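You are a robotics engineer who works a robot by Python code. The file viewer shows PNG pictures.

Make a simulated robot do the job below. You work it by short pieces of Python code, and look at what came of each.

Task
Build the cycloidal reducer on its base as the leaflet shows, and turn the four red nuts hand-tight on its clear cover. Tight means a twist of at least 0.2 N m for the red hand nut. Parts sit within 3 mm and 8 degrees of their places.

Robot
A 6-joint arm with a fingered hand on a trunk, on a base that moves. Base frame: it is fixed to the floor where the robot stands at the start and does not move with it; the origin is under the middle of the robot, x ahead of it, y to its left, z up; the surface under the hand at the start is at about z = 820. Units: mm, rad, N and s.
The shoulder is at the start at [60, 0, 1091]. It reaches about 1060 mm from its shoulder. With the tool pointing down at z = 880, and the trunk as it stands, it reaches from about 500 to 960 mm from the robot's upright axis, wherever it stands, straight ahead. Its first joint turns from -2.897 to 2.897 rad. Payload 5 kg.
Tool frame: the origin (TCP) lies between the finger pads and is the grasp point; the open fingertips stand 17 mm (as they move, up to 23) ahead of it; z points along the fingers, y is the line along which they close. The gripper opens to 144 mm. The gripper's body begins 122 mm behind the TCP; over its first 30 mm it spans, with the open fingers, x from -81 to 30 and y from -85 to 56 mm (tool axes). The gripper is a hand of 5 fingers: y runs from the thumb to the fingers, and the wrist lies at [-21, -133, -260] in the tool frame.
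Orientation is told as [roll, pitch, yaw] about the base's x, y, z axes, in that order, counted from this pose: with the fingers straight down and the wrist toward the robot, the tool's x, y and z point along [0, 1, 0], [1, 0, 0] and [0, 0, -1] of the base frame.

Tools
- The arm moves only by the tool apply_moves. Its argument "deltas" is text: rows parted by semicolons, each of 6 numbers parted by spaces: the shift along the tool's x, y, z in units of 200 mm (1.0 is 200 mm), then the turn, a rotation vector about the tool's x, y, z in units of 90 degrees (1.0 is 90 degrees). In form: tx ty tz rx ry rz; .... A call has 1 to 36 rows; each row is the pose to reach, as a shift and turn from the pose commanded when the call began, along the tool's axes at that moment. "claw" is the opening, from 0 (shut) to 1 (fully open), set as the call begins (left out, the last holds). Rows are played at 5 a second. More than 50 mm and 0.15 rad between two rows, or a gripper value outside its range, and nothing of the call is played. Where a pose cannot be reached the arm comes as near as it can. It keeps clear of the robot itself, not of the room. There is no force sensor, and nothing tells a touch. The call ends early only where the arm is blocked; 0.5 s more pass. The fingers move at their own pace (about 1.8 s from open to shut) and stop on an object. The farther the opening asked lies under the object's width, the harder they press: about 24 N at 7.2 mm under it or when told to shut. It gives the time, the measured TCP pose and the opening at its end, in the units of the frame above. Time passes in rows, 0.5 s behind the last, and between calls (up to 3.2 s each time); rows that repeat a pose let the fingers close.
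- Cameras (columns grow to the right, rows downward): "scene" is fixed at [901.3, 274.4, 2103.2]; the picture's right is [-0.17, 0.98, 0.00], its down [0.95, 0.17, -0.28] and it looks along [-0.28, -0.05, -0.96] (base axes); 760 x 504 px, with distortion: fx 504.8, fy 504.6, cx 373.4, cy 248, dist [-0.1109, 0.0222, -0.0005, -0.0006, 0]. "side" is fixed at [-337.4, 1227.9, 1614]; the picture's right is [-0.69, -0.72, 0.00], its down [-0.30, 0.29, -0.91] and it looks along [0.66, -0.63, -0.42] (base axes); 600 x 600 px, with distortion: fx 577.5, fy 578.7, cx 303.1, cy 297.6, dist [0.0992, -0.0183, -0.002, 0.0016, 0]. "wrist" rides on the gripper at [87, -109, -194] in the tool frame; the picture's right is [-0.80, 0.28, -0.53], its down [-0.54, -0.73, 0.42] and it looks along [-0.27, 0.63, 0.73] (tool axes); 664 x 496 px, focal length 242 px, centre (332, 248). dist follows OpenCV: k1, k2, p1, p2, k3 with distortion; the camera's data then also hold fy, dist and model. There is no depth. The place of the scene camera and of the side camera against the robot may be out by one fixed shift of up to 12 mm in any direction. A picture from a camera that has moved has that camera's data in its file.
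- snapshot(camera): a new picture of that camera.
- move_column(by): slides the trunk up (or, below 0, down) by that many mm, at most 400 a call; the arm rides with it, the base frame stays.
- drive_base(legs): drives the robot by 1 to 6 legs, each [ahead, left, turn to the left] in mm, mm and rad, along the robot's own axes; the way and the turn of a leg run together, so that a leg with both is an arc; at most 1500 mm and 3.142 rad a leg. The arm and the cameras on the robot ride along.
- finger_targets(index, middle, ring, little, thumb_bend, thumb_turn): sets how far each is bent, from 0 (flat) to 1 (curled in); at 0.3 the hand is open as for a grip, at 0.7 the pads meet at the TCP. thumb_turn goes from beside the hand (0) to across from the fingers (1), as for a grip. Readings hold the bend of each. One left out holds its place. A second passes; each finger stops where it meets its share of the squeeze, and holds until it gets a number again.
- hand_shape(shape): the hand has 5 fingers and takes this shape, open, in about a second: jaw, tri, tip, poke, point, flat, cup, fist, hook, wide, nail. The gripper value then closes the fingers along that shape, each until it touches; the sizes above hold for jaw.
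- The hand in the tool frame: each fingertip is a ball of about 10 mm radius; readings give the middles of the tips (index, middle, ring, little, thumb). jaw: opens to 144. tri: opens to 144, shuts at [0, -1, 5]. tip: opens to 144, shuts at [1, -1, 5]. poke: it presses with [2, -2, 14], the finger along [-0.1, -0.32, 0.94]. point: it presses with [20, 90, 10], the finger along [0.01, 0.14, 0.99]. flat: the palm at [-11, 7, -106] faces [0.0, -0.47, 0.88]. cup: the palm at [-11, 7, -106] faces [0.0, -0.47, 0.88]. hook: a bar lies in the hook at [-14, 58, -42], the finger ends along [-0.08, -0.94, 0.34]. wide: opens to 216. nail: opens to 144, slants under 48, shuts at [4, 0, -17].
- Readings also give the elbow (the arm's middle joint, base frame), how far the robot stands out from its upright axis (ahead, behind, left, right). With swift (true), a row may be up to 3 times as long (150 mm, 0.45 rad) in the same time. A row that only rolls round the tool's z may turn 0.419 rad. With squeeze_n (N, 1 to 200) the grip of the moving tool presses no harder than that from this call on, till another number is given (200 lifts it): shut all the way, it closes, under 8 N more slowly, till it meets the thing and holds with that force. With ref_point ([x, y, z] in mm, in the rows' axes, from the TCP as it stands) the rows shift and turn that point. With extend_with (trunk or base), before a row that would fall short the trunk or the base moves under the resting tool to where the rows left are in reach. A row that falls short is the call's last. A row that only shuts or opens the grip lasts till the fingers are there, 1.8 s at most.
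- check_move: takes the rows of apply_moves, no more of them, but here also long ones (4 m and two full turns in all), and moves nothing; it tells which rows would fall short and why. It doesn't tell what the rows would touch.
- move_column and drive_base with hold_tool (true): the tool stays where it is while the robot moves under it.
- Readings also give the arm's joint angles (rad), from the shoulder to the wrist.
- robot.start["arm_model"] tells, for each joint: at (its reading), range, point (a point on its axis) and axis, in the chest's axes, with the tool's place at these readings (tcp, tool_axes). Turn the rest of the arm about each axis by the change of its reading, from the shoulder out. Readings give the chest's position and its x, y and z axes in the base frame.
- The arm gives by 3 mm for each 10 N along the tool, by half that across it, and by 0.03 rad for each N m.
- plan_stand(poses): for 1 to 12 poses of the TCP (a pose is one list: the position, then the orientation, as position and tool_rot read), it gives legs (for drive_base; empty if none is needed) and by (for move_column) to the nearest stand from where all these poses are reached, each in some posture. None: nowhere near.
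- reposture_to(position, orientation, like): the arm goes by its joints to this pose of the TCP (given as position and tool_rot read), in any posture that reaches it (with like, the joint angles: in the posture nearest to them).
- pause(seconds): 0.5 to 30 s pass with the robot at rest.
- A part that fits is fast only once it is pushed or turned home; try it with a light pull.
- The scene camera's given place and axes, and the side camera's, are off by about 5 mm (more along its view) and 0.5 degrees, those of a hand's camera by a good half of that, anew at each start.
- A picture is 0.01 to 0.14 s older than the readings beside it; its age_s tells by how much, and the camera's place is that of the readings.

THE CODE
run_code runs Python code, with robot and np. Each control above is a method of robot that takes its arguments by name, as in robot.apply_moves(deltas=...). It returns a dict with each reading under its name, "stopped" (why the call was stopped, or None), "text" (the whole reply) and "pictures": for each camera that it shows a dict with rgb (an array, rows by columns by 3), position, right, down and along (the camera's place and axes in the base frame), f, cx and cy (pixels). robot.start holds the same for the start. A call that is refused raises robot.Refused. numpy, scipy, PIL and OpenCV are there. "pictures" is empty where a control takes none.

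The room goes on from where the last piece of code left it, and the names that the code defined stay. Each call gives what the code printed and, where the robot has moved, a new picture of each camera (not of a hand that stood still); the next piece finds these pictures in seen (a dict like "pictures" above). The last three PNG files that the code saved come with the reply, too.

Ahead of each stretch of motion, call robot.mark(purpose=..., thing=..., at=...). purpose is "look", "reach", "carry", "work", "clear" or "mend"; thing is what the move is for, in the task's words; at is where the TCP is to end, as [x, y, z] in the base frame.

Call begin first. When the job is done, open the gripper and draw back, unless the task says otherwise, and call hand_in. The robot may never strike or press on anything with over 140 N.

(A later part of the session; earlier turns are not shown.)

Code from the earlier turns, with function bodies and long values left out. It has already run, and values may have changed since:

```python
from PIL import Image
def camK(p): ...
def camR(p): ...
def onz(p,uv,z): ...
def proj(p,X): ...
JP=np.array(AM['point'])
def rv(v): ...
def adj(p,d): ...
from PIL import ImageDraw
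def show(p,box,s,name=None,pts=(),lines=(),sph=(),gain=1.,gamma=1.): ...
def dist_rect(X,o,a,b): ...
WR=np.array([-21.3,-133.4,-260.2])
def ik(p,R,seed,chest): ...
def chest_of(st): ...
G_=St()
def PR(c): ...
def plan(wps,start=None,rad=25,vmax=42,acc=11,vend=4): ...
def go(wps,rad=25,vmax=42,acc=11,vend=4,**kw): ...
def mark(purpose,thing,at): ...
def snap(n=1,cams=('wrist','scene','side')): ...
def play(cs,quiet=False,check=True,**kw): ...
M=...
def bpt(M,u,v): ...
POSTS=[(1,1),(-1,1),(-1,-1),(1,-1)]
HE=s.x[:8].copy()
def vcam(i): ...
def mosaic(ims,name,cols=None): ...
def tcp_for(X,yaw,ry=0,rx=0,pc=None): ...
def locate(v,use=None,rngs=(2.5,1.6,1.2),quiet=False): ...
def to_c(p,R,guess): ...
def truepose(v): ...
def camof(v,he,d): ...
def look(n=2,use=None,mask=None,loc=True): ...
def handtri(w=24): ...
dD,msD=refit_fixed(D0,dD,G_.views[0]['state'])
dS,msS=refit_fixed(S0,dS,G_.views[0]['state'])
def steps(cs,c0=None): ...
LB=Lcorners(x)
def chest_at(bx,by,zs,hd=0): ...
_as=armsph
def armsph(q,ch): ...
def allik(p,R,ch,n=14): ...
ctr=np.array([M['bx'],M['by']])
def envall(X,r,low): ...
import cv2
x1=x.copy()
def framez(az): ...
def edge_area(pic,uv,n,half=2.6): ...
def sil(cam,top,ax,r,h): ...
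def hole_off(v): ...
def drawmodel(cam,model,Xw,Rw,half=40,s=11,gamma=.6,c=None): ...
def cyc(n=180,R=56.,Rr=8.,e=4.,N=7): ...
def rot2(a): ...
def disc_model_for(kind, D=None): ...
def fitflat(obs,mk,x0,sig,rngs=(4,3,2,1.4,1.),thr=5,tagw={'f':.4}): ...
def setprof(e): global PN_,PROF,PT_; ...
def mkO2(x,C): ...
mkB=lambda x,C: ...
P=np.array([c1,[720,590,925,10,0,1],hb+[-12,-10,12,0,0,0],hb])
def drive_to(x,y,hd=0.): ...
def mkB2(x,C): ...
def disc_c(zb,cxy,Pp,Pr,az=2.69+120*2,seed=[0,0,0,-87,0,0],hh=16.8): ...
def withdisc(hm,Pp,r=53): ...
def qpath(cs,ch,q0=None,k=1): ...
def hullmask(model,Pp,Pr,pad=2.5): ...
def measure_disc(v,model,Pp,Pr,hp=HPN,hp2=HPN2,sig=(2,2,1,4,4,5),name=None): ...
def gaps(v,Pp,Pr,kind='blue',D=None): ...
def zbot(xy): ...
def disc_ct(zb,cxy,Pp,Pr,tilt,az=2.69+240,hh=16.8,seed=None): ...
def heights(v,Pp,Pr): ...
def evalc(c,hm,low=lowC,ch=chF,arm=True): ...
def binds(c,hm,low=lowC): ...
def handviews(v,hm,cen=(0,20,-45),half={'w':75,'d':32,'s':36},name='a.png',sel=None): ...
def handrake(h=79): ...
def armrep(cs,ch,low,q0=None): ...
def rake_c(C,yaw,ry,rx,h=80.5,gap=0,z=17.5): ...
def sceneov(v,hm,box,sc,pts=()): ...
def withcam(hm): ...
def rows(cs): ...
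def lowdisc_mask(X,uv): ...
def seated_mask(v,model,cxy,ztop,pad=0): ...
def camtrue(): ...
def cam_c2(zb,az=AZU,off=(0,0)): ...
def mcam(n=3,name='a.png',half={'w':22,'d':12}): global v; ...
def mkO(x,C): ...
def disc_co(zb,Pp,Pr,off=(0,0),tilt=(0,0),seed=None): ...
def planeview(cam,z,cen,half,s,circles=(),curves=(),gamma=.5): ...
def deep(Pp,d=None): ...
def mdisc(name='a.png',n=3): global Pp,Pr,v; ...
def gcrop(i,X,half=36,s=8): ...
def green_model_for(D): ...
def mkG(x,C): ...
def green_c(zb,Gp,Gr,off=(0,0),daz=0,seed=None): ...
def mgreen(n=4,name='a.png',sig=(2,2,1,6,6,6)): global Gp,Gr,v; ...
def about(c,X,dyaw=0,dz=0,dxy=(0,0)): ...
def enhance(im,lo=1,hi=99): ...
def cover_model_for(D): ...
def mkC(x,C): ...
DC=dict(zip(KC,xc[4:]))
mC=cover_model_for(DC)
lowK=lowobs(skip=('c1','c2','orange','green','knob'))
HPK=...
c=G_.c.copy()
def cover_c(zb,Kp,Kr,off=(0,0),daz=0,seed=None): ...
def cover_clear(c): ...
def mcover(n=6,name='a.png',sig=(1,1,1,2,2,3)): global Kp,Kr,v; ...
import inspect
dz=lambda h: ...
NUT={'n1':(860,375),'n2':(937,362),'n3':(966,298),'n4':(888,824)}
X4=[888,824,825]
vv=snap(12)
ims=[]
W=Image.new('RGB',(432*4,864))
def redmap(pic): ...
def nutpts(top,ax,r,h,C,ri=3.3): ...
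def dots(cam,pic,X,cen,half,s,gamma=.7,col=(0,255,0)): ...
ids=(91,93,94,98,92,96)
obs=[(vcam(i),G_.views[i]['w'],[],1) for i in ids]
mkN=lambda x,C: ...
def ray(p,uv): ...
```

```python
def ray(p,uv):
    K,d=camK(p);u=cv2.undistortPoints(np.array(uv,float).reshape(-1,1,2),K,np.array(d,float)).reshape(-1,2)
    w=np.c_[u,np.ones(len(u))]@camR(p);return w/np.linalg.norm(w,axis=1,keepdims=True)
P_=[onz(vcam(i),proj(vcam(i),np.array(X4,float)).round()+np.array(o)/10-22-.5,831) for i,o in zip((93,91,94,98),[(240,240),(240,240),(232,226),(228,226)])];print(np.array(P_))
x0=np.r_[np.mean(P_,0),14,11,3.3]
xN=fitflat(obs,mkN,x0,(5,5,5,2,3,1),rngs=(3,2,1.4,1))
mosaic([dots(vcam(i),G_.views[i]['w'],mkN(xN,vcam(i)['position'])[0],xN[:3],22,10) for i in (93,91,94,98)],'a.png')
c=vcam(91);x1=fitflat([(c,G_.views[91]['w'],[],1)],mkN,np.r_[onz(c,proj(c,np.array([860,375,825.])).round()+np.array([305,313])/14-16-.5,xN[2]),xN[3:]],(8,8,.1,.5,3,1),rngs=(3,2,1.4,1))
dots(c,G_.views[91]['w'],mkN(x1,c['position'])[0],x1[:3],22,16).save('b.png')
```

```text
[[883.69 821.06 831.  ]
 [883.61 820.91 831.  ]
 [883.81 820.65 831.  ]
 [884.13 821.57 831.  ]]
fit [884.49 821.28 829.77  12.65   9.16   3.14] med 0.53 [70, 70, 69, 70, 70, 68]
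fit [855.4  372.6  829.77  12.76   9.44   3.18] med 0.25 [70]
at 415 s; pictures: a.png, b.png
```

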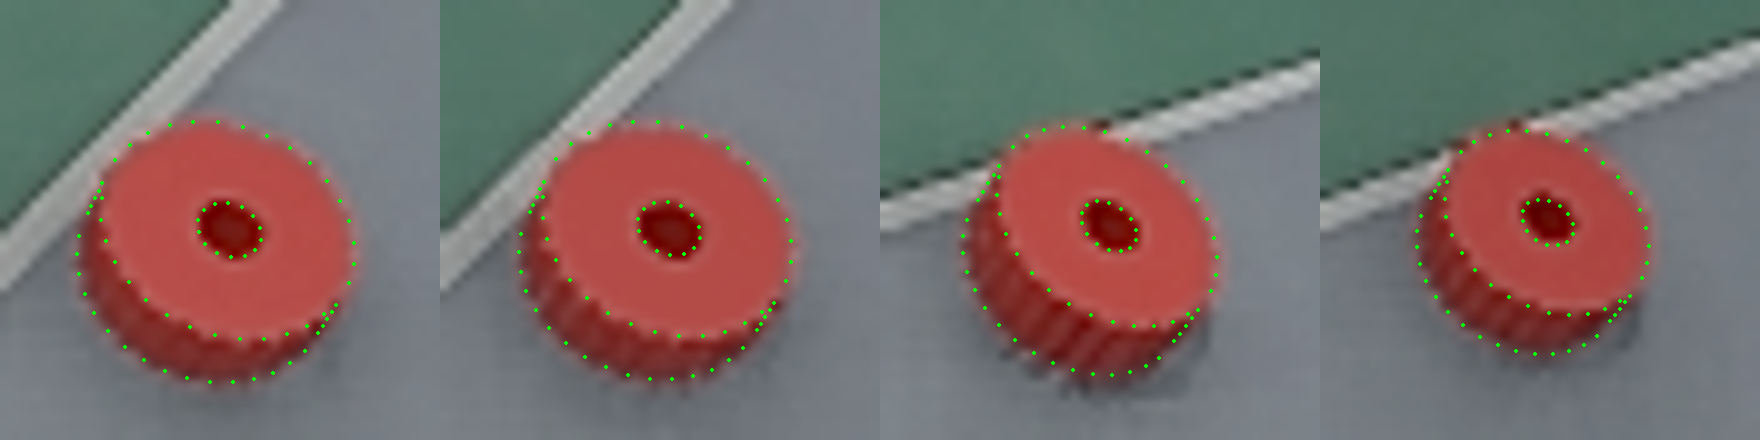

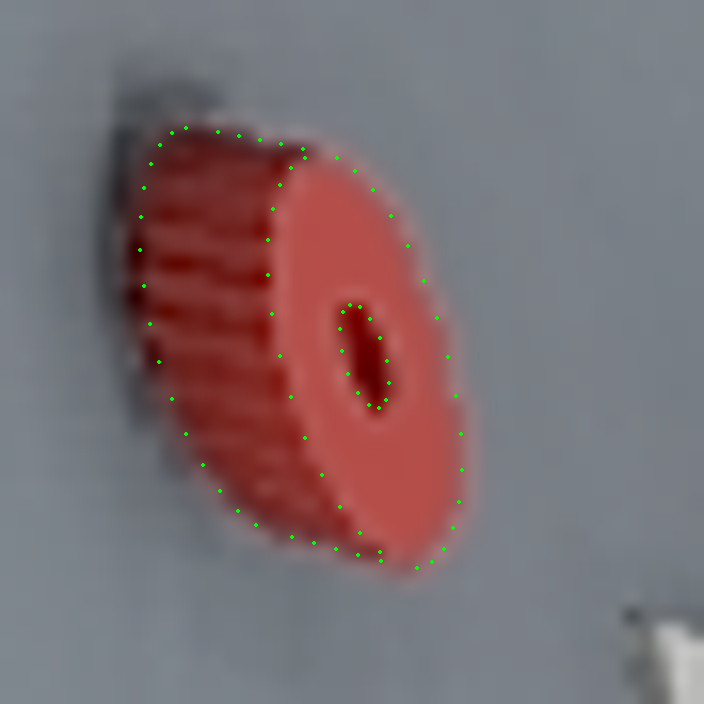

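```python
print(G_.views[153]['st']['fingertips'],G_.views[149]['st']['fingertips'])
print([ (j['range']) for j in robot.start['arm_model']['joints']] if 'joints' in robot.start['arm_model'] else robot.start['arm_model'])
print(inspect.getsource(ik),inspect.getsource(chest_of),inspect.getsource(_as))
print(POSTS,[bpt(M,a*56,b*56) for a,b in POSTS],JP[1],chest_of(G_.st),lowK)
print(G_.st.keys(),G_.st['text'] if 'text' in G_.st else '')
```

```text
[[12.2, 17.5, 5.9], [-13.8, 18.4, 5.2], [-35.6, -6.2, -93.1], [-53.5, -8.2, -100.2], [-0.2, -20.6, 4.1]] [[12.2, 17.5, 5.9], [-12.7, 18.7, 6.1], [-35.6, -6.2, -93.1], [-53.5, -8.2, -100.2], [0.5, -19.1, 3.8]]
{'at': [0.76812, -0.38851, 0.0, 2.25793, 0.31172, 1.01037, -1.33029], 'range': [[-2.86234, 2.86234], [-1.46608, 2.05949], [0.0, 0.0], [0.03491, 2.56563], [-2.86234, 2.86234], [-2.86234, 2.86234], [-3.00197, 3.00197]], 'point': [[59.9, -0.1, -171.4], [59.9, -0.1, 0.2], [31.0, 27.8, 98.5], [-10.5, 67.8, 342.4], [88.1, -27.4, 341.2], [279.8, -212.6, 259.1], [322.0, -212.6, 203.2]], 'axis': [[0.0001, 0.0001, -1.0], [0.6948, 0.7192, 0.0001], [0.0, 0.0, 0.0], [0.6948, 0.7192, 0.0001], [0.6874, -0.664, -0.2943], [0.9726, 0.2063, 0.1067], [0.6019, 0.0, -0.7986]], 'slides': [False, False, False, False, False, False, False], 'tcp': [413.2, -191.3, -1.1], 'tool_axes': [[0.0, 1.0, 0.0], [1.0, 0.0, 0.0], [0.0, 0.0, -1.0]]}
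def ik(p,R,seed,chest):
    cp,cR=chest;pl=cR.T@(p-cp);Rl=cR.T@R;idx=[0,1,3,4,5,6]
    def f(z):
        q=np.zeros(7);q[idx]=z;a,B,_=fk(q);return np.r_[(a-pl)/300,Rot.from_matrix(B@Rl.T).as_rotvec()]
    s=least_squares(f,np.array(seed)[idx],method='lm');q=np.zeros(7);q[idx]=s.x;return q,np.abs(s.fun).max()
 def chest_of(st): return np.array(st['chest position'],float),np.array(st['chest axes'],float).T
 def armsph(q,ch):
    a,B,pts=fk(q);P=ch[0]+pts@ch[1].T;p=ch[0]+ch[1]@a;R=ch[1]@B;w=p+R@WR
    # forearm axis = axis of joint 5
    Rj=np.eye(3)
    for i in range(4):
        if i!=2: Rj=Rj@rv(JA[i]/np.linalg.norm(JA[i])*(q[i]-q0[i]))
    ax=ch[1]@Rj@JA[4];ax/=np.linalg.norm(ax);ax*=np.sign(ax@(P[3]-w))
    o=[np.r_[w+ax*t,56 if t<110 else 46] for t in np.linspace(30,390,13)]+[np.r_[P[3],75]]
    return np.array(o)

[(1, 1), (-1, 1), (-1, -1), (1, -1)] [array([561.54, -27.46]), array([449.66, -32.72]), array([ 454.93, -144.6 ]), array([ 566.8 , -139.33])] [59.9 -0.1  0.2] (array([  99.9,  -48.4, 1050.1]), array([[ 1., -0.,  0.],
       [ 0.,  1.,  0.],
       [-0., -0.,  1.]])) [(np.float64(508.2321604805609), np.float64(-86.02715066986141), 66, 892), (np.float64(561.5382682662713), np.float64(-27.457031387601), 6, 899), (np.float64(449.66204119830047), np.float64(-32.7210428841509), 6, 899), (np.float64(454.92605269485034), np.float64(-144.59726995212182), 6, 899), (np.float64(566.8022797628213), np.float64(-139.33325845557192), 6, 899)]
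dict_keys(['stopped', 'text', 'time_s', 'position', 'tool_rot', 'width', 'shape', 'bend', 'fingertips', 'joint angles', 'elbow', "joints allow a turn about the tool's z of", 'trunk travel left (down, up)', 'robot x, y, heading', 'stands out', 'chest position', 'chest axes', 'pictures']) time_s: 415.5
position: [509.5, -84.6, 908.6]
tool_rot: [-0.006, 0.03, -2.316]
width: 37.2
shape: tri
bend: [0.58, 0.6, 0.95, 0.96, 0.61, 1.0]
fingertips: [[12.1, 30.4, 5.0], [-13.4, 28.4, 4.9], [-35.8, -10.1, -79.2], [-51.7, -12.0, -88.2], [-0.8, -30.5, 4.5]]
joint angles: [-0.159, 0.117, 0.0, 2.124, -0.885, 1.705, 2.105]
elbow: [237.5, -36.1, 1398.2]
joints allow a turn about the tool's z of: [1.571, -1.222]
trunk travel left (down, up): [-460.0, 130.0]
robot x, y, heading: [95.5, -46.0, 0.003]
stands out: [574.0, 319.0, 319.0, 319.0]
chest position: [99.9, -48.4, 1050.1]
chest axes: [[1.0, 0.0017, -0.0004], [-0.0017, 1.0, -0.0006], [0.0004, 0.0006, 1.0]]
at 415 s; pictures: none, as the robot has not moved
```

```python
QR=np.array(robot.start['arm_model']['range'])
STUD=[np.array(bpt(M,a*56,b*56)) for a,b in POSTS]
NUT={'n1':(855.5,372.6),'n2':(934,359),'n3':(963,296),'n4':(884.5,821.3)}
hT=handtri(26)
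def yawrange(X,z,ch,low=(),y0=0,step=6,Dmax=760,verbose=False):
    low=list(low) or [(0,0,1,0)];out=[];sh=ch[0]+ch[1]@JP[1]
    az=np.arctan2(X[1]-sh[1],X[0]-sh[0]+60);y0=np.degrees(az)
    qs=[q for q in allik(*PR([*X,z,y0,0,0]),ch,8) if q[5]>0 and abs(q[6])<1.5]
    if not qs: return None
    for sgn in (1,-1):
        q=qs[0].copy();y=y0;why=''
        while abs(y-y0)<220:
            c=[*X,z,y+sgn*step,0,0];p,R=PR(c);D=np.linalg.norm(p+R@WR-sh)
            if D>Dmax: why='far';break
            qn,e=ik(p,R,q,ch)
            if e>1e-4: why='ik';break
            m=np.minimum(qn-QR[:,0],QR[:,1]-qn);m[2]=9
            if m.min()<.08: why='q%d'%(m.argmin()+1);break
            if abs(qn[5])<.22: why='sing';break
            e1=envall(p+hT[:,:3]@R.T,hT[:,3],low)[:4].min();A=armsph(qn,ch);e2=envall(A[:,:3],A[:,3],low)[:3].min()
            if min(e1,e2)<20: why='env';break
            if verbose: print(round(y+sgn*step),qn.round(2),round(D),round(e1),round(e2))
            q=qn;y+=sgn*step
        out+=[round(y),why]
    return out
for bx,by,zs in [(68,280,1050),(68,200,1050),(68,350,1050),(68,280,1130),(68,200,1130),(68,130,1050)]:
    ch=chest_at(bx,by,zs);print((bx,by,zs),[yawrange(s,912,ch) for s in STUD])
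    sh=ch[0]+ch[1]@JP[1];print('   ',{k:[round(np.linalg.norm(PR([*x,838,y,0,0])[0]+PR([*x,838,y,0,0])[1]@WR-sh)) for y in (-60,-40,-20,0,30)] for k,x in NUT.items()})
```

```text
(68, 280, 1050) [[76, 'q7', -248, 'q7'], [69, 'q7', -255, 'q7'], [60, 'q7', -270, ''], [68, 'q7', -208, 'q6']]
    {'n1': [673, 633, 607, 599, 623], 'n2': [744, 706, 682, 675, 701], 'n3': [760, 724, 704, 702, 734], 'n4': [932, 886, 843, 812, 796]}
(68, 200, 1050) [[83, 'q7', -241, 'q7'], [-31, 'q4', -31, 'q4'], [66, 'q7', -258, 'q7'], [74, 'q7', -256, '']]
    {'n1': [700, 658, 628, 614, 629], 'n2': [768, 727, 699, 687, 705], 'n3': [777, 738, 713, 706, 730], 'n4': [989, 942, 899, 865, 844]}
(68, 350, 1050) [[71, 'q7', -259, ''], [63, 'q7', -261, 'q7'], [56, 'q7', -274, ''], [63, 'q7', -183, 'far']]
    {'n1': [655, 619, 597, 595, 626], 'n2': [730, 695, 675, 673, 706], 'n3': [752, 720, 703, 706, 744], 'n4': [885, 839, 798, 769, 758]}
(68, 280, 1130) [[-32, 'sing', -32, 'sing'], None, [-48, 'sing', -48, 'sing'], [68, 'q7', -40, 'sing']]
    {'n1': [672, 632, 606, 598, 622], 'n2': [743, 705, 681, 675, 701], 'n3': [759, 724, 703, 701, 733], 'n4': [931, 885, 843, 811, 795]}
(68, 200, 1130) [None, None, None, [-34, 'sing', -34, 'sing']]
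    {'n1': [699, 657, 627, 613, 628], 'n2': [767, 726, 698, 686, 704], 'n3': [776, 737, 712, 705, 730], 'n4': [989, 942, 898, 865, 844]}
(68, 130, 1050) [[90, 'q7', -234, 'q7'], [-23, 'q4', -23, 'q4'], [73, 'q7', -35, 'q4'], [80, 'q7', -244, 'q7']]
    {'n1': [731, 687, 653, 635, 643], 'n2': [795, 752, 720, 704, 716], 'n3': [798, 757, 728, 717, 735], 'n4': [1042, 995, 951, 915, 890]}
at 415 s; pictures: none, as the robot has not moved
```

```python
np.set_printoptions(suppress=True,precision=2,linewidth=170)
for zs in (1050,960):
    ch=chest_at(68,280,zs)
    for s in (STUD[1],STUD[3]):
        print(zs,s);print(yawrange(s,912,ch,step=20,verbose=True))
```

```text
1050 [449.66 -32.72]
-19 [ 0.99 -0.1   0.    2.37  0.73  0.58 -1.51] 365 251 343
1 [ 1.06  0.01  0.    2.25  0.66  0.87 -1.93] 403 250 297
21 [ 1.08  0.13  0.    2.11  0.49  1.15 -2.24] 447 229 253
41 [ 1.06  0.24  0.    1.96  0.29  1.4  -2.52] 492 191 215
61 [ 1.01  0.34  0.    1.82  0.08  1.63 -2.79] 532 165 190
-59 [ 0.73 -0.18  0.    2.45 -0.73  0.36  0.78] 336 259 417
-79 [ 0.59 -0.13  0.    2.4  -1.07  0.67  1.32] 353 266 399
-99 [ 0.51 -0.03  0.    2.3  -1.13  0.98  1.55] 387 254 359
-119 [ 0.47  0.08  0.    2.17 -1.1   1.26  1.7 ] 429 238 322
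-139 [ 0.47  0.2   0.    2.02 -1.06  1.5   1.82] 475 237 292
-159 [ 0.51  0.31  0.    1.88 -1.01  1.72  1.93] 517 245 273
-179 [ 0.57  0.4   0.    1.75 -0.95  1.9   2.05] 552 229 266
-199 [ 0.64  0.46  0.    1.65 -0.86  2.03  2.21] 578 197 273
-219 [ 0.72  0.5   0.    1.59 -0.73  2.1   2.4 ] 592 179 236
-239 [ 0.8   0.51  0.    1.58 -0.56  2.08  2.65] 595 179 203
[61, 'q7', -239, 'q7']
1050 [ 566.8  -139.33]
-20 [ 0.91  0.29  0.    1.89  0.58  0.58 -1.28] 512 144 232
0 [ 0.97  0.39  0.    1.76  0.56  0.89 -1.73] 549 152 187
20 [ 0.99  0.5   0.    1.59  0.42  1.21 -2.06] 593 118 143
40 [ 0.98  0.63  0.    1.39  0.23  1.52 -2.37] 639 80 106
60 [ 0.95  0.76  0.    1.17 -0.    1.84 -2.7 ] 681 54 80
-60 [ 0.73  0.23  0.    1.98 -0.67  0.42  0.69] 488 155 306
-80 [ 0.64  0.28  0.    1.92 -0.99  0.71  1.18] 505 169 316
-100 [ 0.57  0.36  0.    1.8  -1.08  1.03  1.4 ] 538 170 277
-120 [ 0.54  0.47  0.    1.64 -1.1   1.35  1.52] 581 157 240
-140 [ 0.54  0.59  0.    1.44 -1.12  1.66  1.61] 626 157 209
-160 [ 0.57  0.72  0.    1.23 -1.14  1.97  1.67] 670 159 190
-180 [ 0.61  0.85  0.    1.01 -1.19  2.29  1.71] 707 116 184
-200 [ 0.66  0.97  0.    0.81 -1.28  2.61  1.74] 733 83 166
[60, 'q7', -200, 'q6']
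960 [449.66 -32.72]
-19 [ 0.99 -0.23  0.    2.25  0.41  0.8  -1.26] 404 251 347
1 [ 1.06 -0.12  0.    2.14  0.44  1.07 -1.76] 439 250 300
21 [ 1.08  0.01  0.    2.    0.33  1.35 -2.13] 480 229 256
41 [ 1.06  0.13  0.    1.86  0.17  1.61 -2.46] 521 191 218
61 [ 1.01  0.24  0.    1.72 -0.03  1.85 -2.78] 559 165 192
-59 [ 0.73 -0.32  0.    2.33 -0.52  0.63  0.4 ] 379 259 420
-79 [ 0.59 -0.27  0.    2.28 -0.9   0.89  0.97] 394 266 398
-99 [ 0.51 -0.16  0.    2.19 -1.06  1.19  1.27] 424 254 359
-119 [ 0.47 -0.04  0.    2.06 -1.11  1.47  1.46] 463 238 322
-139 [ 0.47  0.09  0.    1.92 -1.13  1.73  1.6 ] 505 237 292
-159 [ 0.51  0.2   0.    1.77 -1.12  1.97  1.72] 545 245 272
-179 [ 0.57  0.3   0.    1.65 -1.1   2.17  1.84] 579 229 265
-199 [ 0.64  0.37  0.    1.54 -1.05  2.33  1.98] 603 197 272
-219 [ 0.72  0.42  0.    1.48 -0.94  2.42  2.19] 617 179 238
-239 [ 0.8   0.42  0.    1.47 -0.75  2.39  2.48] 620 179 205
-259 [ 0.88  0.39  0.    1.52 -0.51  2.27  2.82] 610 160 185
[61, 'q7', -259, '']
960 [ 566.8  -139.33]
-20 [ 0.91  0.19  0.    1.79  0.34  0.77 -1.11] 541 144 235
0 [ 0.97  0.29  0.    1.66  0.39  1.06 -1.6 ] 576 152 189
20 [ 0.99  0.42  0.    1.48  0.3   1.38 -1.98] 618 118 145
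40 [ 0.98  0.56  0.    1.27  0.13  1.71 -2.34] 662 80 107
60 [ 0.95  0.7   0.    1.04 -0.11  2.07 -2.71] 703 54 81
-60 [ 0.73  0.12  0.    1.87 -0.53  0.64  0.41] 518 155 308
-80 [ 0.64  0.17  0.    1.82 -0.88  0.89  0.91] 534 169 315
-100 [ 0.57  0.26  0.    1.7  -1.04  1.2   1.17] 565 170 276
-120 [ 0.54  0.38  0.    1.53 -1.13  1.53  1.32] 606 157 238
-140 [ 0.54  0.52  0.    1.33 -1.2   1.87  1.41] 650 157 208
-160 [ 0.57  0.66  0.    1.11 -1.3   2.22  1.44] 692 159 188
-180 [ 0.61  0.81  0.    0.86 -1.49  2.65  1.36] 728 116 181
[60, 'q7', -180, 'ik']
at 415 s; pictures: none, as the robot has not moved
```

```python
for bx,by,zs in [(66,385,1050),(66,385,1020),(66,370,1050),(66,400,1050)]:
    ch=chest_at(bx,by,zs);print((bx,by,zs),[yawrange(s,912,ch,Dmax=750) for s in STUD])
    sh=ch[0]+ch[1]@JP[1];print('   ',{k:[round(np.linalg.norm(PR([*x,838,y,0,0])[0]+PR([*x,838,y,0,0])[1]@WR-sh)) for y in (-60,-40,-20,0,10,20,30)] for k,x in NUT.items()})
ch=chest_at(66,385,1050)
for s in (STUD[1],STUD[3]):
    print(s);print(yawrange(s,912,ch,step=20,verbose=True))
# second leaflet corners from the two fixed cameras
S_=adj(vv['s'],dS);D_=adj(vv['d'],dD)
mosaic([show(vv['s'],(560,330,760,480),4.5),show(vv['d'],(0,330,150,500),4)],'a.png')
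```

```text
(66, 385, 1050) [[68, 'q7', -214, 'q6'], [60, 'q7', -270, ''], [54, 'q7', -210, 'far'], [50, 'far', -166, 'far']]
    {'n1': [651, 617, 598, 598, 605, 617, 633], 'n2': [727, 694, 676, 677, 684, 696, 712], 'n3': [752, 722, 708, 713, 722, 736, 753], 'n4': [864, 818, 778, 751, 743, 740, 742]}
(66, 385, 1020) [[68, 'q7', -202, 'q6'], None, [54, 'q7', -204, 'q6'], [44, 'far', -160, 'far']]
    {'n1': [654, 620, 601, 601, 608, 620, 636], 'n2': [730, 697, 679, 679, 687, 699, 715], 'n3': [755, 724, 710, 715, 725, 738, 755], 'n4': [866, 821, 781, 753, 746, 743, 745]}
(66, 370, 1050) [[69, 'q7', -261, ''], [62, 'q7', -268, ''], [55, 'q7', -215, 'q6'], [56, 'far', -172, 'far']]
    {'n1': [654, 618, 598, 597, 604, 615, 631], 'n2': [729, 695, 676, 676, 683, 695, 710], 'n3': [753, 721, 706, 710, 719, 733, 749], 'n4': [874, 828, 787, 759, 751, 748, 750]}
(66, 400, 1050) [[67, 'q7', -203, 'q6'], [59, 'q7', -271, ''], [53, 'q7', -205, 'far'], [43, 'far', -161, 'far']]
    {'n1': [649, 616, 597, 599, 607, 619, 635], 'n2': [726, 693, 676, 678, 686, 698, 715], 'n3': [752, 722, 709, 715, 725, 739, 756], 'n4': [855, 809, 770, 743, 735, 733, 735]}
[449.66 -32.72]
-28 [ 1.09  0.11  0.    2.14  0.69  0.57 -1.42] 439 252 363
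-8 [ 1.15  0.2   0.    2.01  0.63  0.87 -1.84] 477 251 318
12 [ 1.17  0.32  0.    1.86  0.46  1.17 -2.16] 521 246 272
32 [ 1.16  0.43  0.    1.69  0.27  1.45 -2.45] 567 205 232
52 [ 1.12  0.54  0.    1.53  0.05  1.72 -2.75] 608 174 201
-68 [ 0.88  0.04  0.    2.22 -0.71  0.36  0.74] 412 262 418
-88 [ 0.77  0.08  0.    2.17 -1.04  0.66  1.27] 428 269 379
-108 [ 0.69  0.16  0.    2.07 -1.11  0.98  1.49] 461 245 341
-128 [ 0.66  0.27  0.    1.92 -1.1   1.28  1.62] 504 236 306
-148 [ 0.66  0.39  0.    1.76 -1.08  1.55  1.73] 549 241 280
-168 [ 0.69  0.5   0.    1.59 -1.06  1.81  1.82] 592 241 266
-188 [ 0.74  0.6   0.    1.43 -1.03  2.04  1.92] 629 215 265
-208 [ 0.8   0.68  0.    1.3  -0.98  2.22  2.06] 656 188 264
-228 [ 0.86  0.73  0.    1.23 -0.88  2.32  2.25] 671 177 225
-248 [ 0.94  0.73  0.    1.21 -0.69  2.3   2.53] 673 171 197
-268 [ 1.    0.7   0.    1.27 -0.45  2.17  2.87] 663 156 183
[52, 'q7', -268, '']
[ 566.8  -139.33]
-26 [ 1.    0.49  0.    1.61  0.45  0.65 -1.16] 588 143 249
-6 [ 1.05  0.59  0.    1.45  0.47  0.96 -1.62] 624 148 204
14 [ 1.07  0.72  0.    1.24  0.34  1.31 -1.98] 668 131 159
34 [ 1.07  0.88  0.    0.96  0.14  1.68 -2.31] 714 91 119
54 [ 1.04  1.11  0.    0.55 -0.15  2.15 -2.7 ] 757 60 89
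-66 [ 0.84  0.43  0.    1.7  -0.59  0.5   0.56] 564 159 317
-86 [ 0.76  0.47  0.    1.64 -0.92  0.77  1.04] 580 171 301
-106 [ 0.71  0.56  0.    1.5  -1.05  1.1   1.27] 613 166 262
-126 [ 0.68  0.68  0.    1.3  -1.11  1.44  1.38] 656 155 226
-146 [ 0.68  0.83  0.    1.05 -1.18  1.82  1.43] 702 160 199
-166 [ 0.7   1.04  0.    0.69 -1.34  2.27  1.37] 746 145 182
[54, 'far', -166, 'far']
at 415 s; pictures: a.png
```

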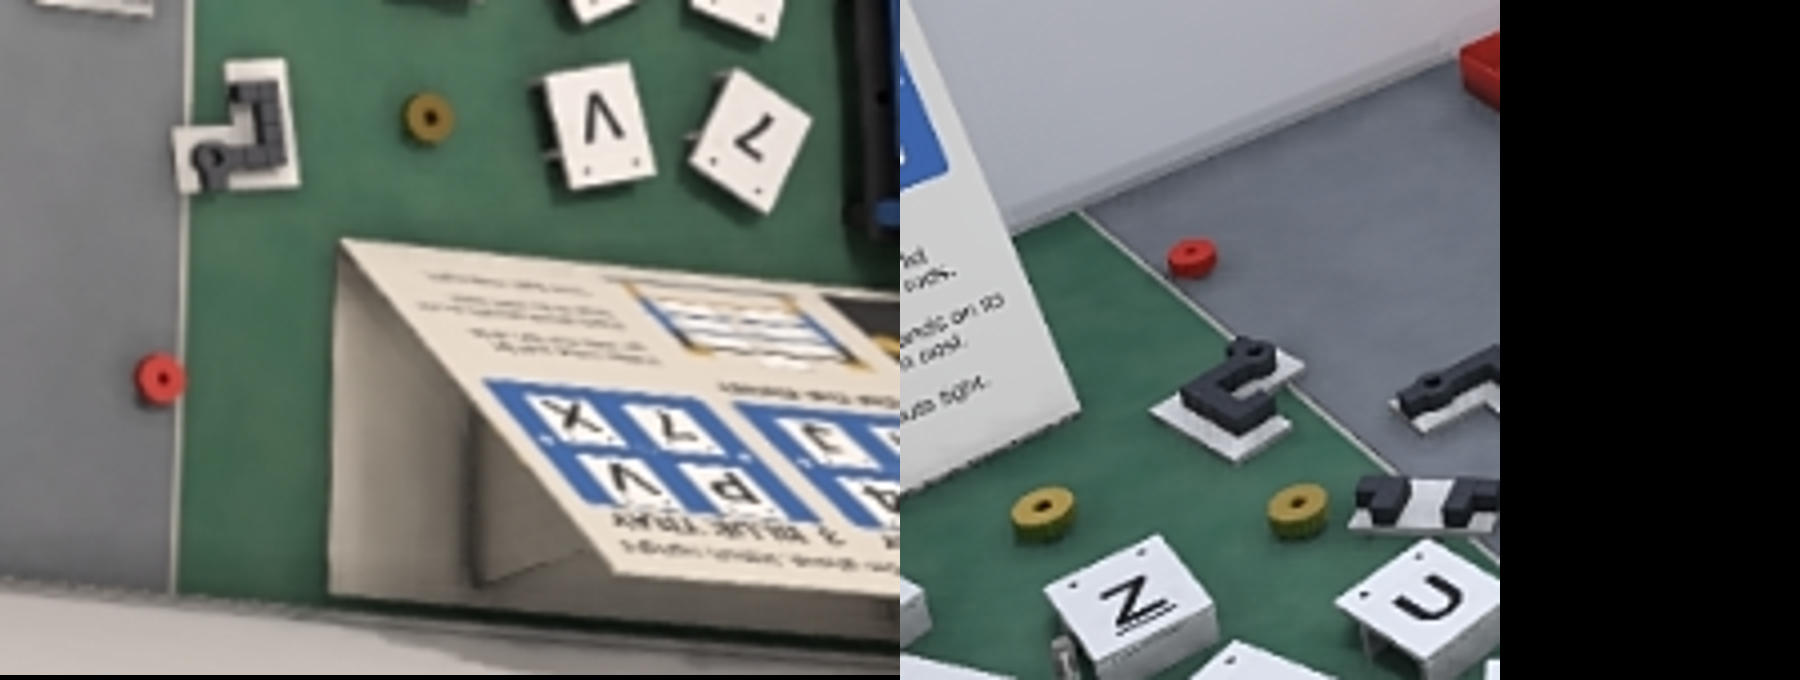

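```python
B2=onz(S_,(635.7,382.8),823);T2=onz(S_,(695.7,456.8),1082);print(B2,T2,proj(D_,B2),proj(D_,B2+(T2-B2)*.6))
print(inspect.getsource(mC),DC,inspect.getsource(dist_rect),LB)
c1=G_.c+dz(42);mark('clear','clear cover',c1)
go([c1],vmax=22,acc=7)
v=look(8,loc=False);v['mask']=[HPK];locate(v)
cam=camof(v,HE,v['dp'])
def mkC(x,C): 
    Rw=rv(np.radians([x[3],x[4],0]))@framez(2.69+x[5]);return mC(np.r_[ctr+x[:2],M['bz']+x[2]]-Rw@[0,0,DC['kh']+5],Rw,C)
xC=fitflat([(cam,v['w'],[HPK],1),(adj(v['s'],dS),v['s'],[],.0001)][:1],mkC,np.array([0,0,55,0,0,0.]),(1,1,2,2,2,1),rngs=(1.5,1.2,1.),thr=2,tagw={'h':.2})
dots(cam,v['w'],mkC(np.array([0,0,55,0,0,0.]),cam['position'])[0],np.r_[ctr,M['bz']+55],85,5.2,gamma=.8).save('a.png')
cam=adj(v['d'],dD);dots(cam,v['d'],mkC(np.array([0,0,55,0,0,0.]),cam['position'])[0],np.r_[ctr,M['bz']+45],45,10,gamma=.8).save('b.png')
```

```text
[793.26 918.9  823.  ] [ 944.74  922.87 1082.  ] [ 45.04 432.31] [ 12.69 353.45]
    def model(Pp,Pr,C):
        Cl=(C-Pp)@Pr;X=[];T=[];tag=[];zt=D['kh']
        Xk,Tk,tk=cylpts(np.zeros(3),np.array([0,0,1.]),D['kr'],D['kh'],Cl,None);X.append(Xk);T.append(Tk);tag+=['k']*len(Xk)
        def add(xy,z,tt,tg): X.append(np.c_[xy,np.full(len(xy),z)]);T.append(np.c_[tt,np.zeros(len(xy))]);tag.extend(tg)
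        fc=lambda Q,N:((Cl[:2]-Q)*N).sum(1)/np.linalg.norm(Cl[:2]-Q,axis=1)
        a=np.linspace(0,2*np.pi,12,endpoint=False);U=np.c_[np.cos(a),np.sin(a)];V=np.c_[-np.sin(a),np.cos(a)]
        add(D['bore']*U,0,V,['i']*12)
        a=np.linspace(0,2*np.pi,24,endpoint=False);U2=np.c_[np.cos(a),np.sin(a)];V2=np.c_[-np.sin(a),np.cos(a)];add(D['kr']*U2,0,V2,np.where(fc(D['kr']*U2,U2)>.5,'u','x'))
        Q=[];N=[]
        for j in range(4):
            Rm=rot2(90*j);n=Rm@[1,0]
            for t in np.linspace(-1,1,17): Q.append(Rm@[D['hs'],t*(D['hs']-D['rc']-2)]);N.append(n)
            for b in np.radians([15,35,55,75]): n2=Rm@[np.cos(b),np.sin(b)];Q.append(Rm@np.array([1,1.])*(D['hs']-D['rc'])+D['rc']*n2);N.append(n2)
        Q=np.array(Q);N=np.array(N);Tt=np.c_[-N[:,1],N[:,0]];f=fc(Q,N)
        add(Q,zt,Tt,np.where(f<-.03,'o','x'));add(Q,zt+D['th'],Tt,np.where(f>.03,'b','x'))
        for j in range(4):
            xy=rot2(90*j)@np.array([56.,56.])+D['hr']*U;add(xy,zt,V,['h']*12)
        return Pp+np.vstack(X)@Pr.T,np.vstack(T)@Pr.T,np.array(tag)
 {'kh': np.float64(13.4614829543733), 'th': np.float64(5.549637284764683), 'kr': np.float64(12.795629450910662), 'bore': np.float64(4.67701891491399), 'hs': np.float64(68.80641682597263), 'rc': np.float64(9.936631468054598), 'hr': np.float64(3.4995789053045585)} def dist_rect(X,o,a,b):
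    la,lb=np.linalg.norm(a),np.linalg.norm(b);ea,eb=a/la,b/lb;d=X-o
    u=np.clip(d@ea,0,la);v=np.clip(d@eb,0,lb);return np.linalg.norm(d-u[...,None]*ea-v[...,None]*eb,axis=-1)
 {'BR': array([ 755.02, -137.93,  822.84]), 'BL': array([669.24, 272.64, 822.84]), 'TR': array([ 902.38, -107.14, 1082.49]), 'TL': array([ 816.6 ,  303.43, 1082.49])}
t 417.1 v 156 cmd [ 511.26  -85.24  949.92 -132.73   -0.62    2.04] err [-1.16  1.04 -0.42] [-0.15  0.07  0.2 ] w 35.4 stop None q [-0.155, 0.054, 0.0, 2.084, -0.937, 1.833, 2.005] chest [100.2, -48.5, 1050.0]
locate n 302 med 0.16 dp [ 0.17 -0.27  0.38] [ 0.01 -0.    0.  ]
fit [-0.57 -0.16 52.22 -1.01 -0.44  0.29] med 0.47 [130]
at 417 s; pictures: scene, wrist, side, a.png, b.png
```

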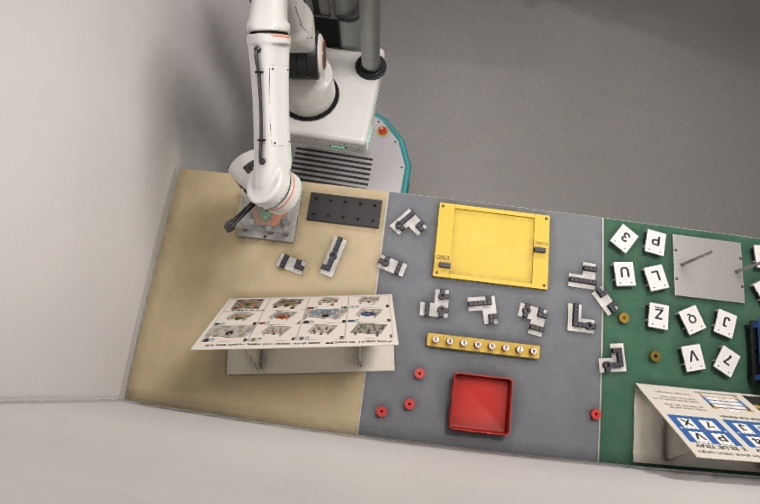

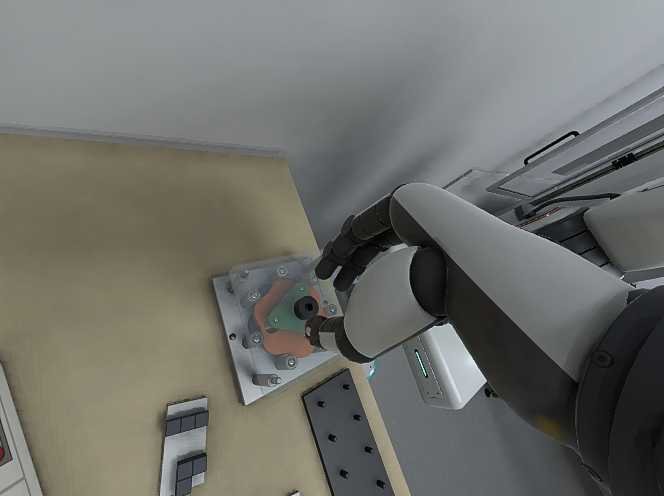

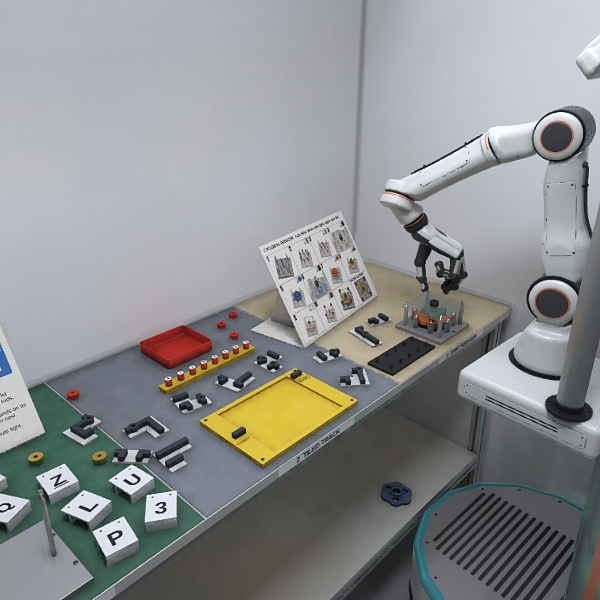

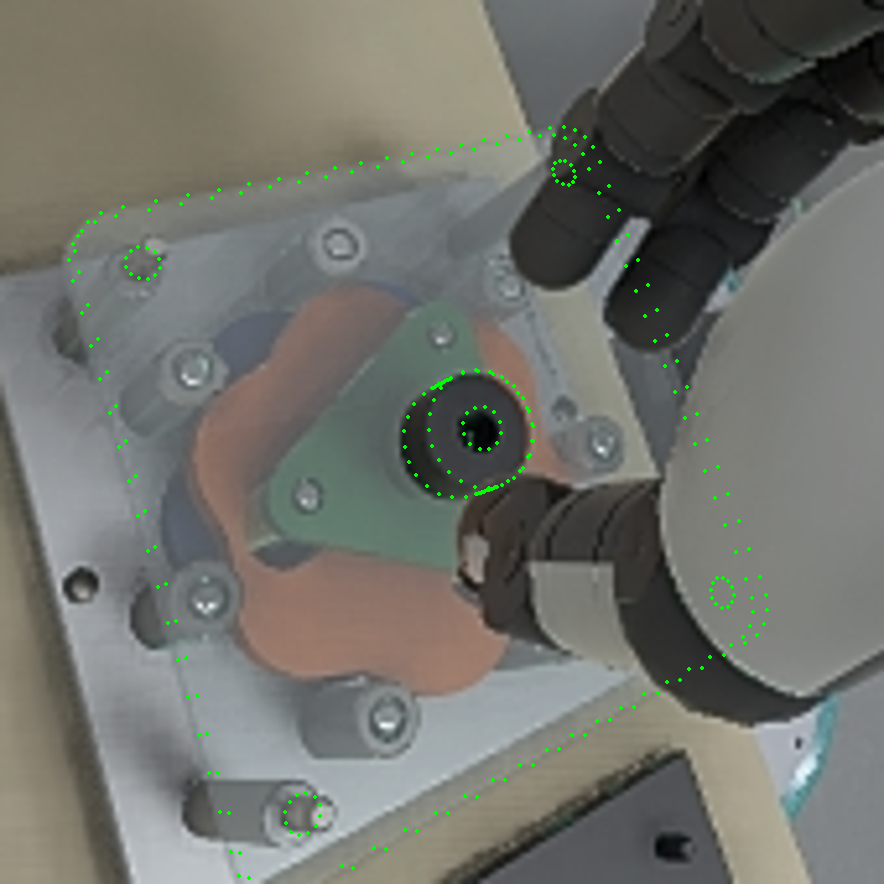

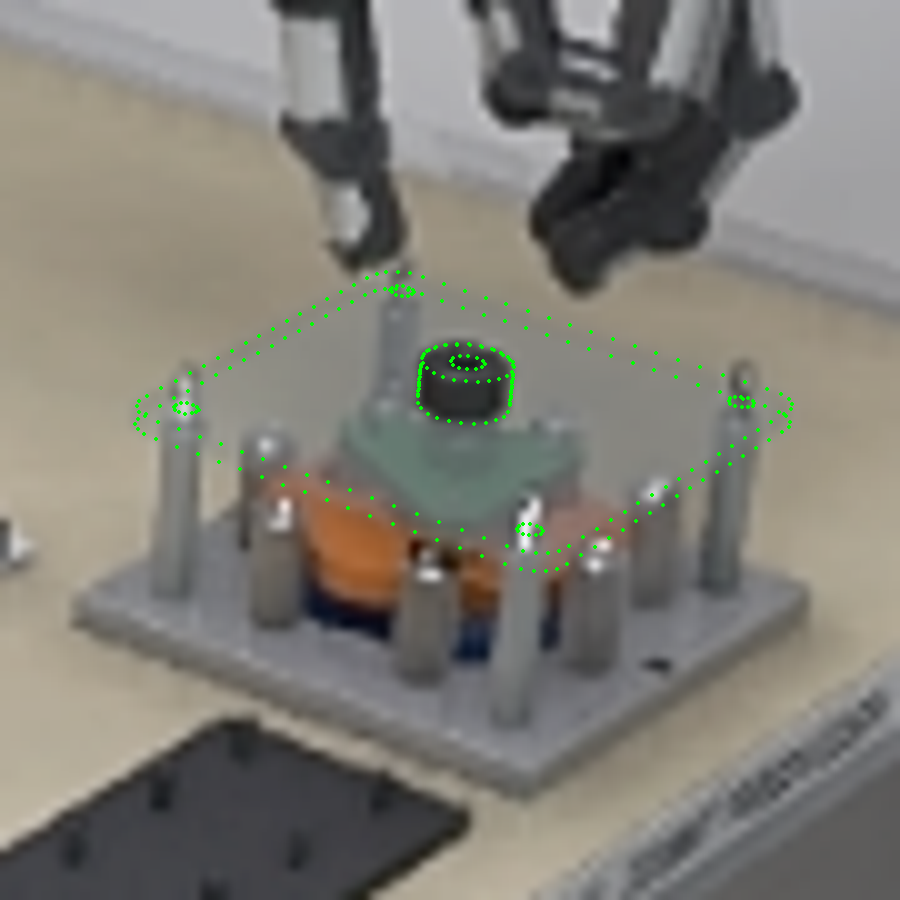

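```python
mark('reach','red nut',[884.5,821.3,840])
r=drive_to(65,380)
chN=chest_of(G_.st);print(chN,G_.st['joint angles'])
lowN=[(*ctr,98,890),(*ctr,14,903)]+[(*s,6,899) for s in STUD]+[(900,545,112,850)]
def leaf2(X): return dist_rect(X,B2,T2-B2,np.array([-20,400,0.]))-6
def rep2(cs,hm,low=lowN,ch=None):
    ch=ch or chest_of(G_.st);out=[]
    for c in cs:
        p,R=PR(c);X=p+hm[:,:3]@R.T;out.append(int(min(envall(X,hm[:,3],low)[:5].min(),(leaf2(X)-hm[:,3]).min())))
    print('hand',out);print('D',[int(np.linalg.norm(PR(c)[0]+PR(c)[1]@WR-ch[0]-ch[1]@JP[1])) for c in cs]);return armrep(cs,ch,low)
hv=[880,817,885,16,0,0]
cs=plan([[640,560,960,-55,0,0],[850,790,925,12,0,0],hv],rad=[150,60],vmax=44)
print(len(cs),steps(cs).max(0));Q=rep2(cs,handtri(42))
```

```text
drove [68.8, 377.0, -0.001] [70.2, 375.3, 1051.8] None [ 479.4   337.1   951.1  -132.64   -0.57    1.89]
(array([  70.2,  375.3, 1051.8]), array([[ 1., -0.,  0.],
       [ 0.,  1.,  0.],
       [-0., -0.,  1.]])) [-0.155, 0.054, 0.0, 2.084, -0.937, 1.833, 2.007]
25 [34.22  0.13]
hand [189, 191, 197, 199, 192, 189, 189, 191, 195, 187, 166, 148, 131, 117, 107, 100, 93, 92, 96, 107, 99, 79, 65, 57, 53]
D [457, 460, 465, 471, 479, 486, 493, 500, 507, 514, 523, 532, 543, 556, 570, 586, 605, 625, 646, 670, 693, 714, 728, 737, 741]
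arm [299, 304, 312, 324, 337, 351, 364, 377, 389, 399, 406, 412, 415, 411, 398, 382, 364, 343, 321, 296, 272, 250, 235, 226, 221]
max dq [0.06 0.1  0.   0.13 0.11 0.08 0.18] min [-0.6   0.06  0.    0.73 -1.1   0.81  0.17] max [-0.17  1.05  0.    2.08 -0.47  1.83  2.  ]
at 420 s; pictures: scene, wrist, side
```

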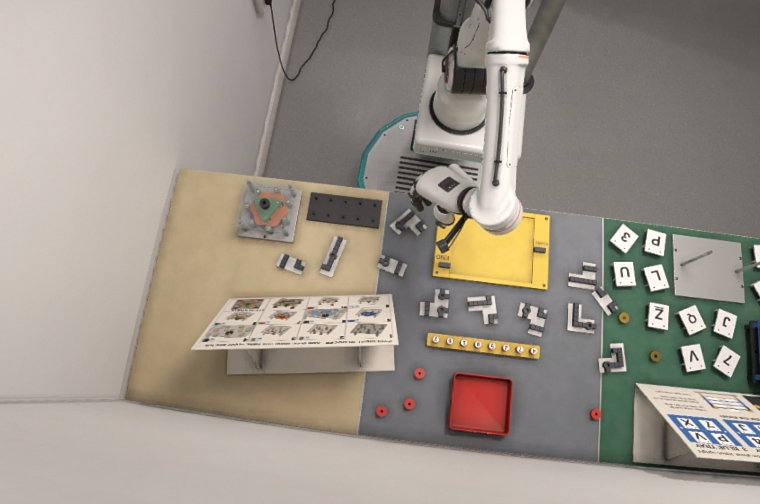

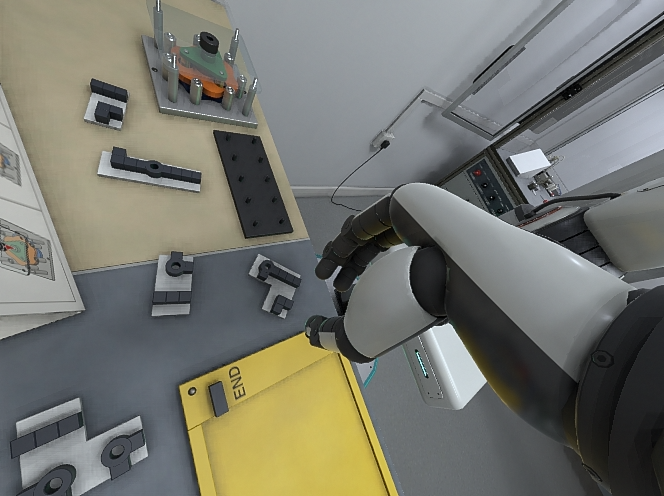

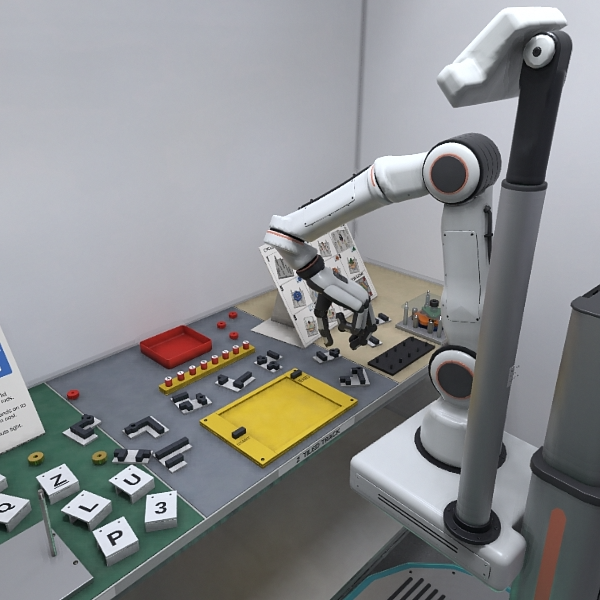

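```python
hv=tcp_for([884.5,821.3,872],16,pc=np.array([.2,1.3,0]))
cs=plan([[640,560,960,-55,0,0],[862,800,925,12,0,0],hv],rad=[150,50],vmax=44)
Q=rep2(cs,handtri(42))
play(cs,claw=38/144)
v=look(6,loc=False)
DN=dict(r=12.7,h=9.4,ri=3.15,H=13.)
def findnut(v,X0,name='a.png',masks=None,half=30,zsig=.3):
    cam=camof(v,HE,v['dp']);c0=proj(cam,np.array(X0,float));a=redmap(v['w']);
    yy,xx=np.mgrid[:496,:664];m=(a>25)&((xx-c0[0])**2+(yy-c0[1])**2<28**2)
    br=v['w']['rgb'][...,0].astype(float);top=m&(br>.85*np.percentile(br[m],80));X=onz(cam,(xx[top].mean(),yy[top].mean()),X0[2])
    mk=lambda x,C:nutpts(np.array(x[:3]),[0,0,-1],x[3],x[4],C,DN['ri'])
    x=fitflat([(cam,v['w'],[HPK] if masks is None else masks,1)],mk,np.r_[X,DN['r'],DN['h']],(3,3,zsig,.3,.5),rngs=(2,1.4,1))
    dots(cam,v['w'],mk(x,cam['position'])[0],x[:3],half,420/half).save(name);p,R=truepose(v);print('nut in tool',R.T@(x[:3]-p),'true-cmd',to_c(p,R,G_.c)-G_.c);return x
xn=findnut(v,[884.5,821.3,829.8])
```

```text
hand [189, 191, 197, 199, 192, 189, 189, 191, 195, 185, 164, 145, 128, 114, 105, 97, 92, 93, 100, 108, 86, 68, 58, 52, 49]
D [457, 460, 465, 472, 479, 486, 494, 501, 508, 515, 524, 535, 547, 560, 576, 595, 615, 637, 661, 686, 708, 726, 736, 742, 745]
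arm [299, 304, 312, 324, 338, 352, 365, 378, 390, 399, 407, 412, 415, 407, 393, 375, 355, 332, 308, 282, 259, 240, 227, 221, 218]
max dq [0.06 0.1  0.   0.14 0.11 0.08 0.19] min [-0.6   0.06  0.    0.7  -1.1   0.85  0.17] max [-0.17  1.09  0.    2.08 -0.47  1.83  2.  ]
t 425.2 v 157 cmd [883.31 820.75 872.    16.     0.     0.  ] err [ 0.19  0.35 -2.8 ] [-0.11 -0.03 -0.07] w 36.1 stop None q [-0.55, 1.082, 0.0, 0.703, -0.471, 0.862, 0.178] chest [70.7, 375.9, 1050.8]
fit [884.69 825.87 829.79  12.61   9.01] med 0.5 [24]
nut in tool [ 4.75  1.77 40.57] true-cmd [ 0.96  0.1  -1.64 -0.13 -0.06 -0.02]
at 425 s; pictures: scene, wrist, side, a.png
```

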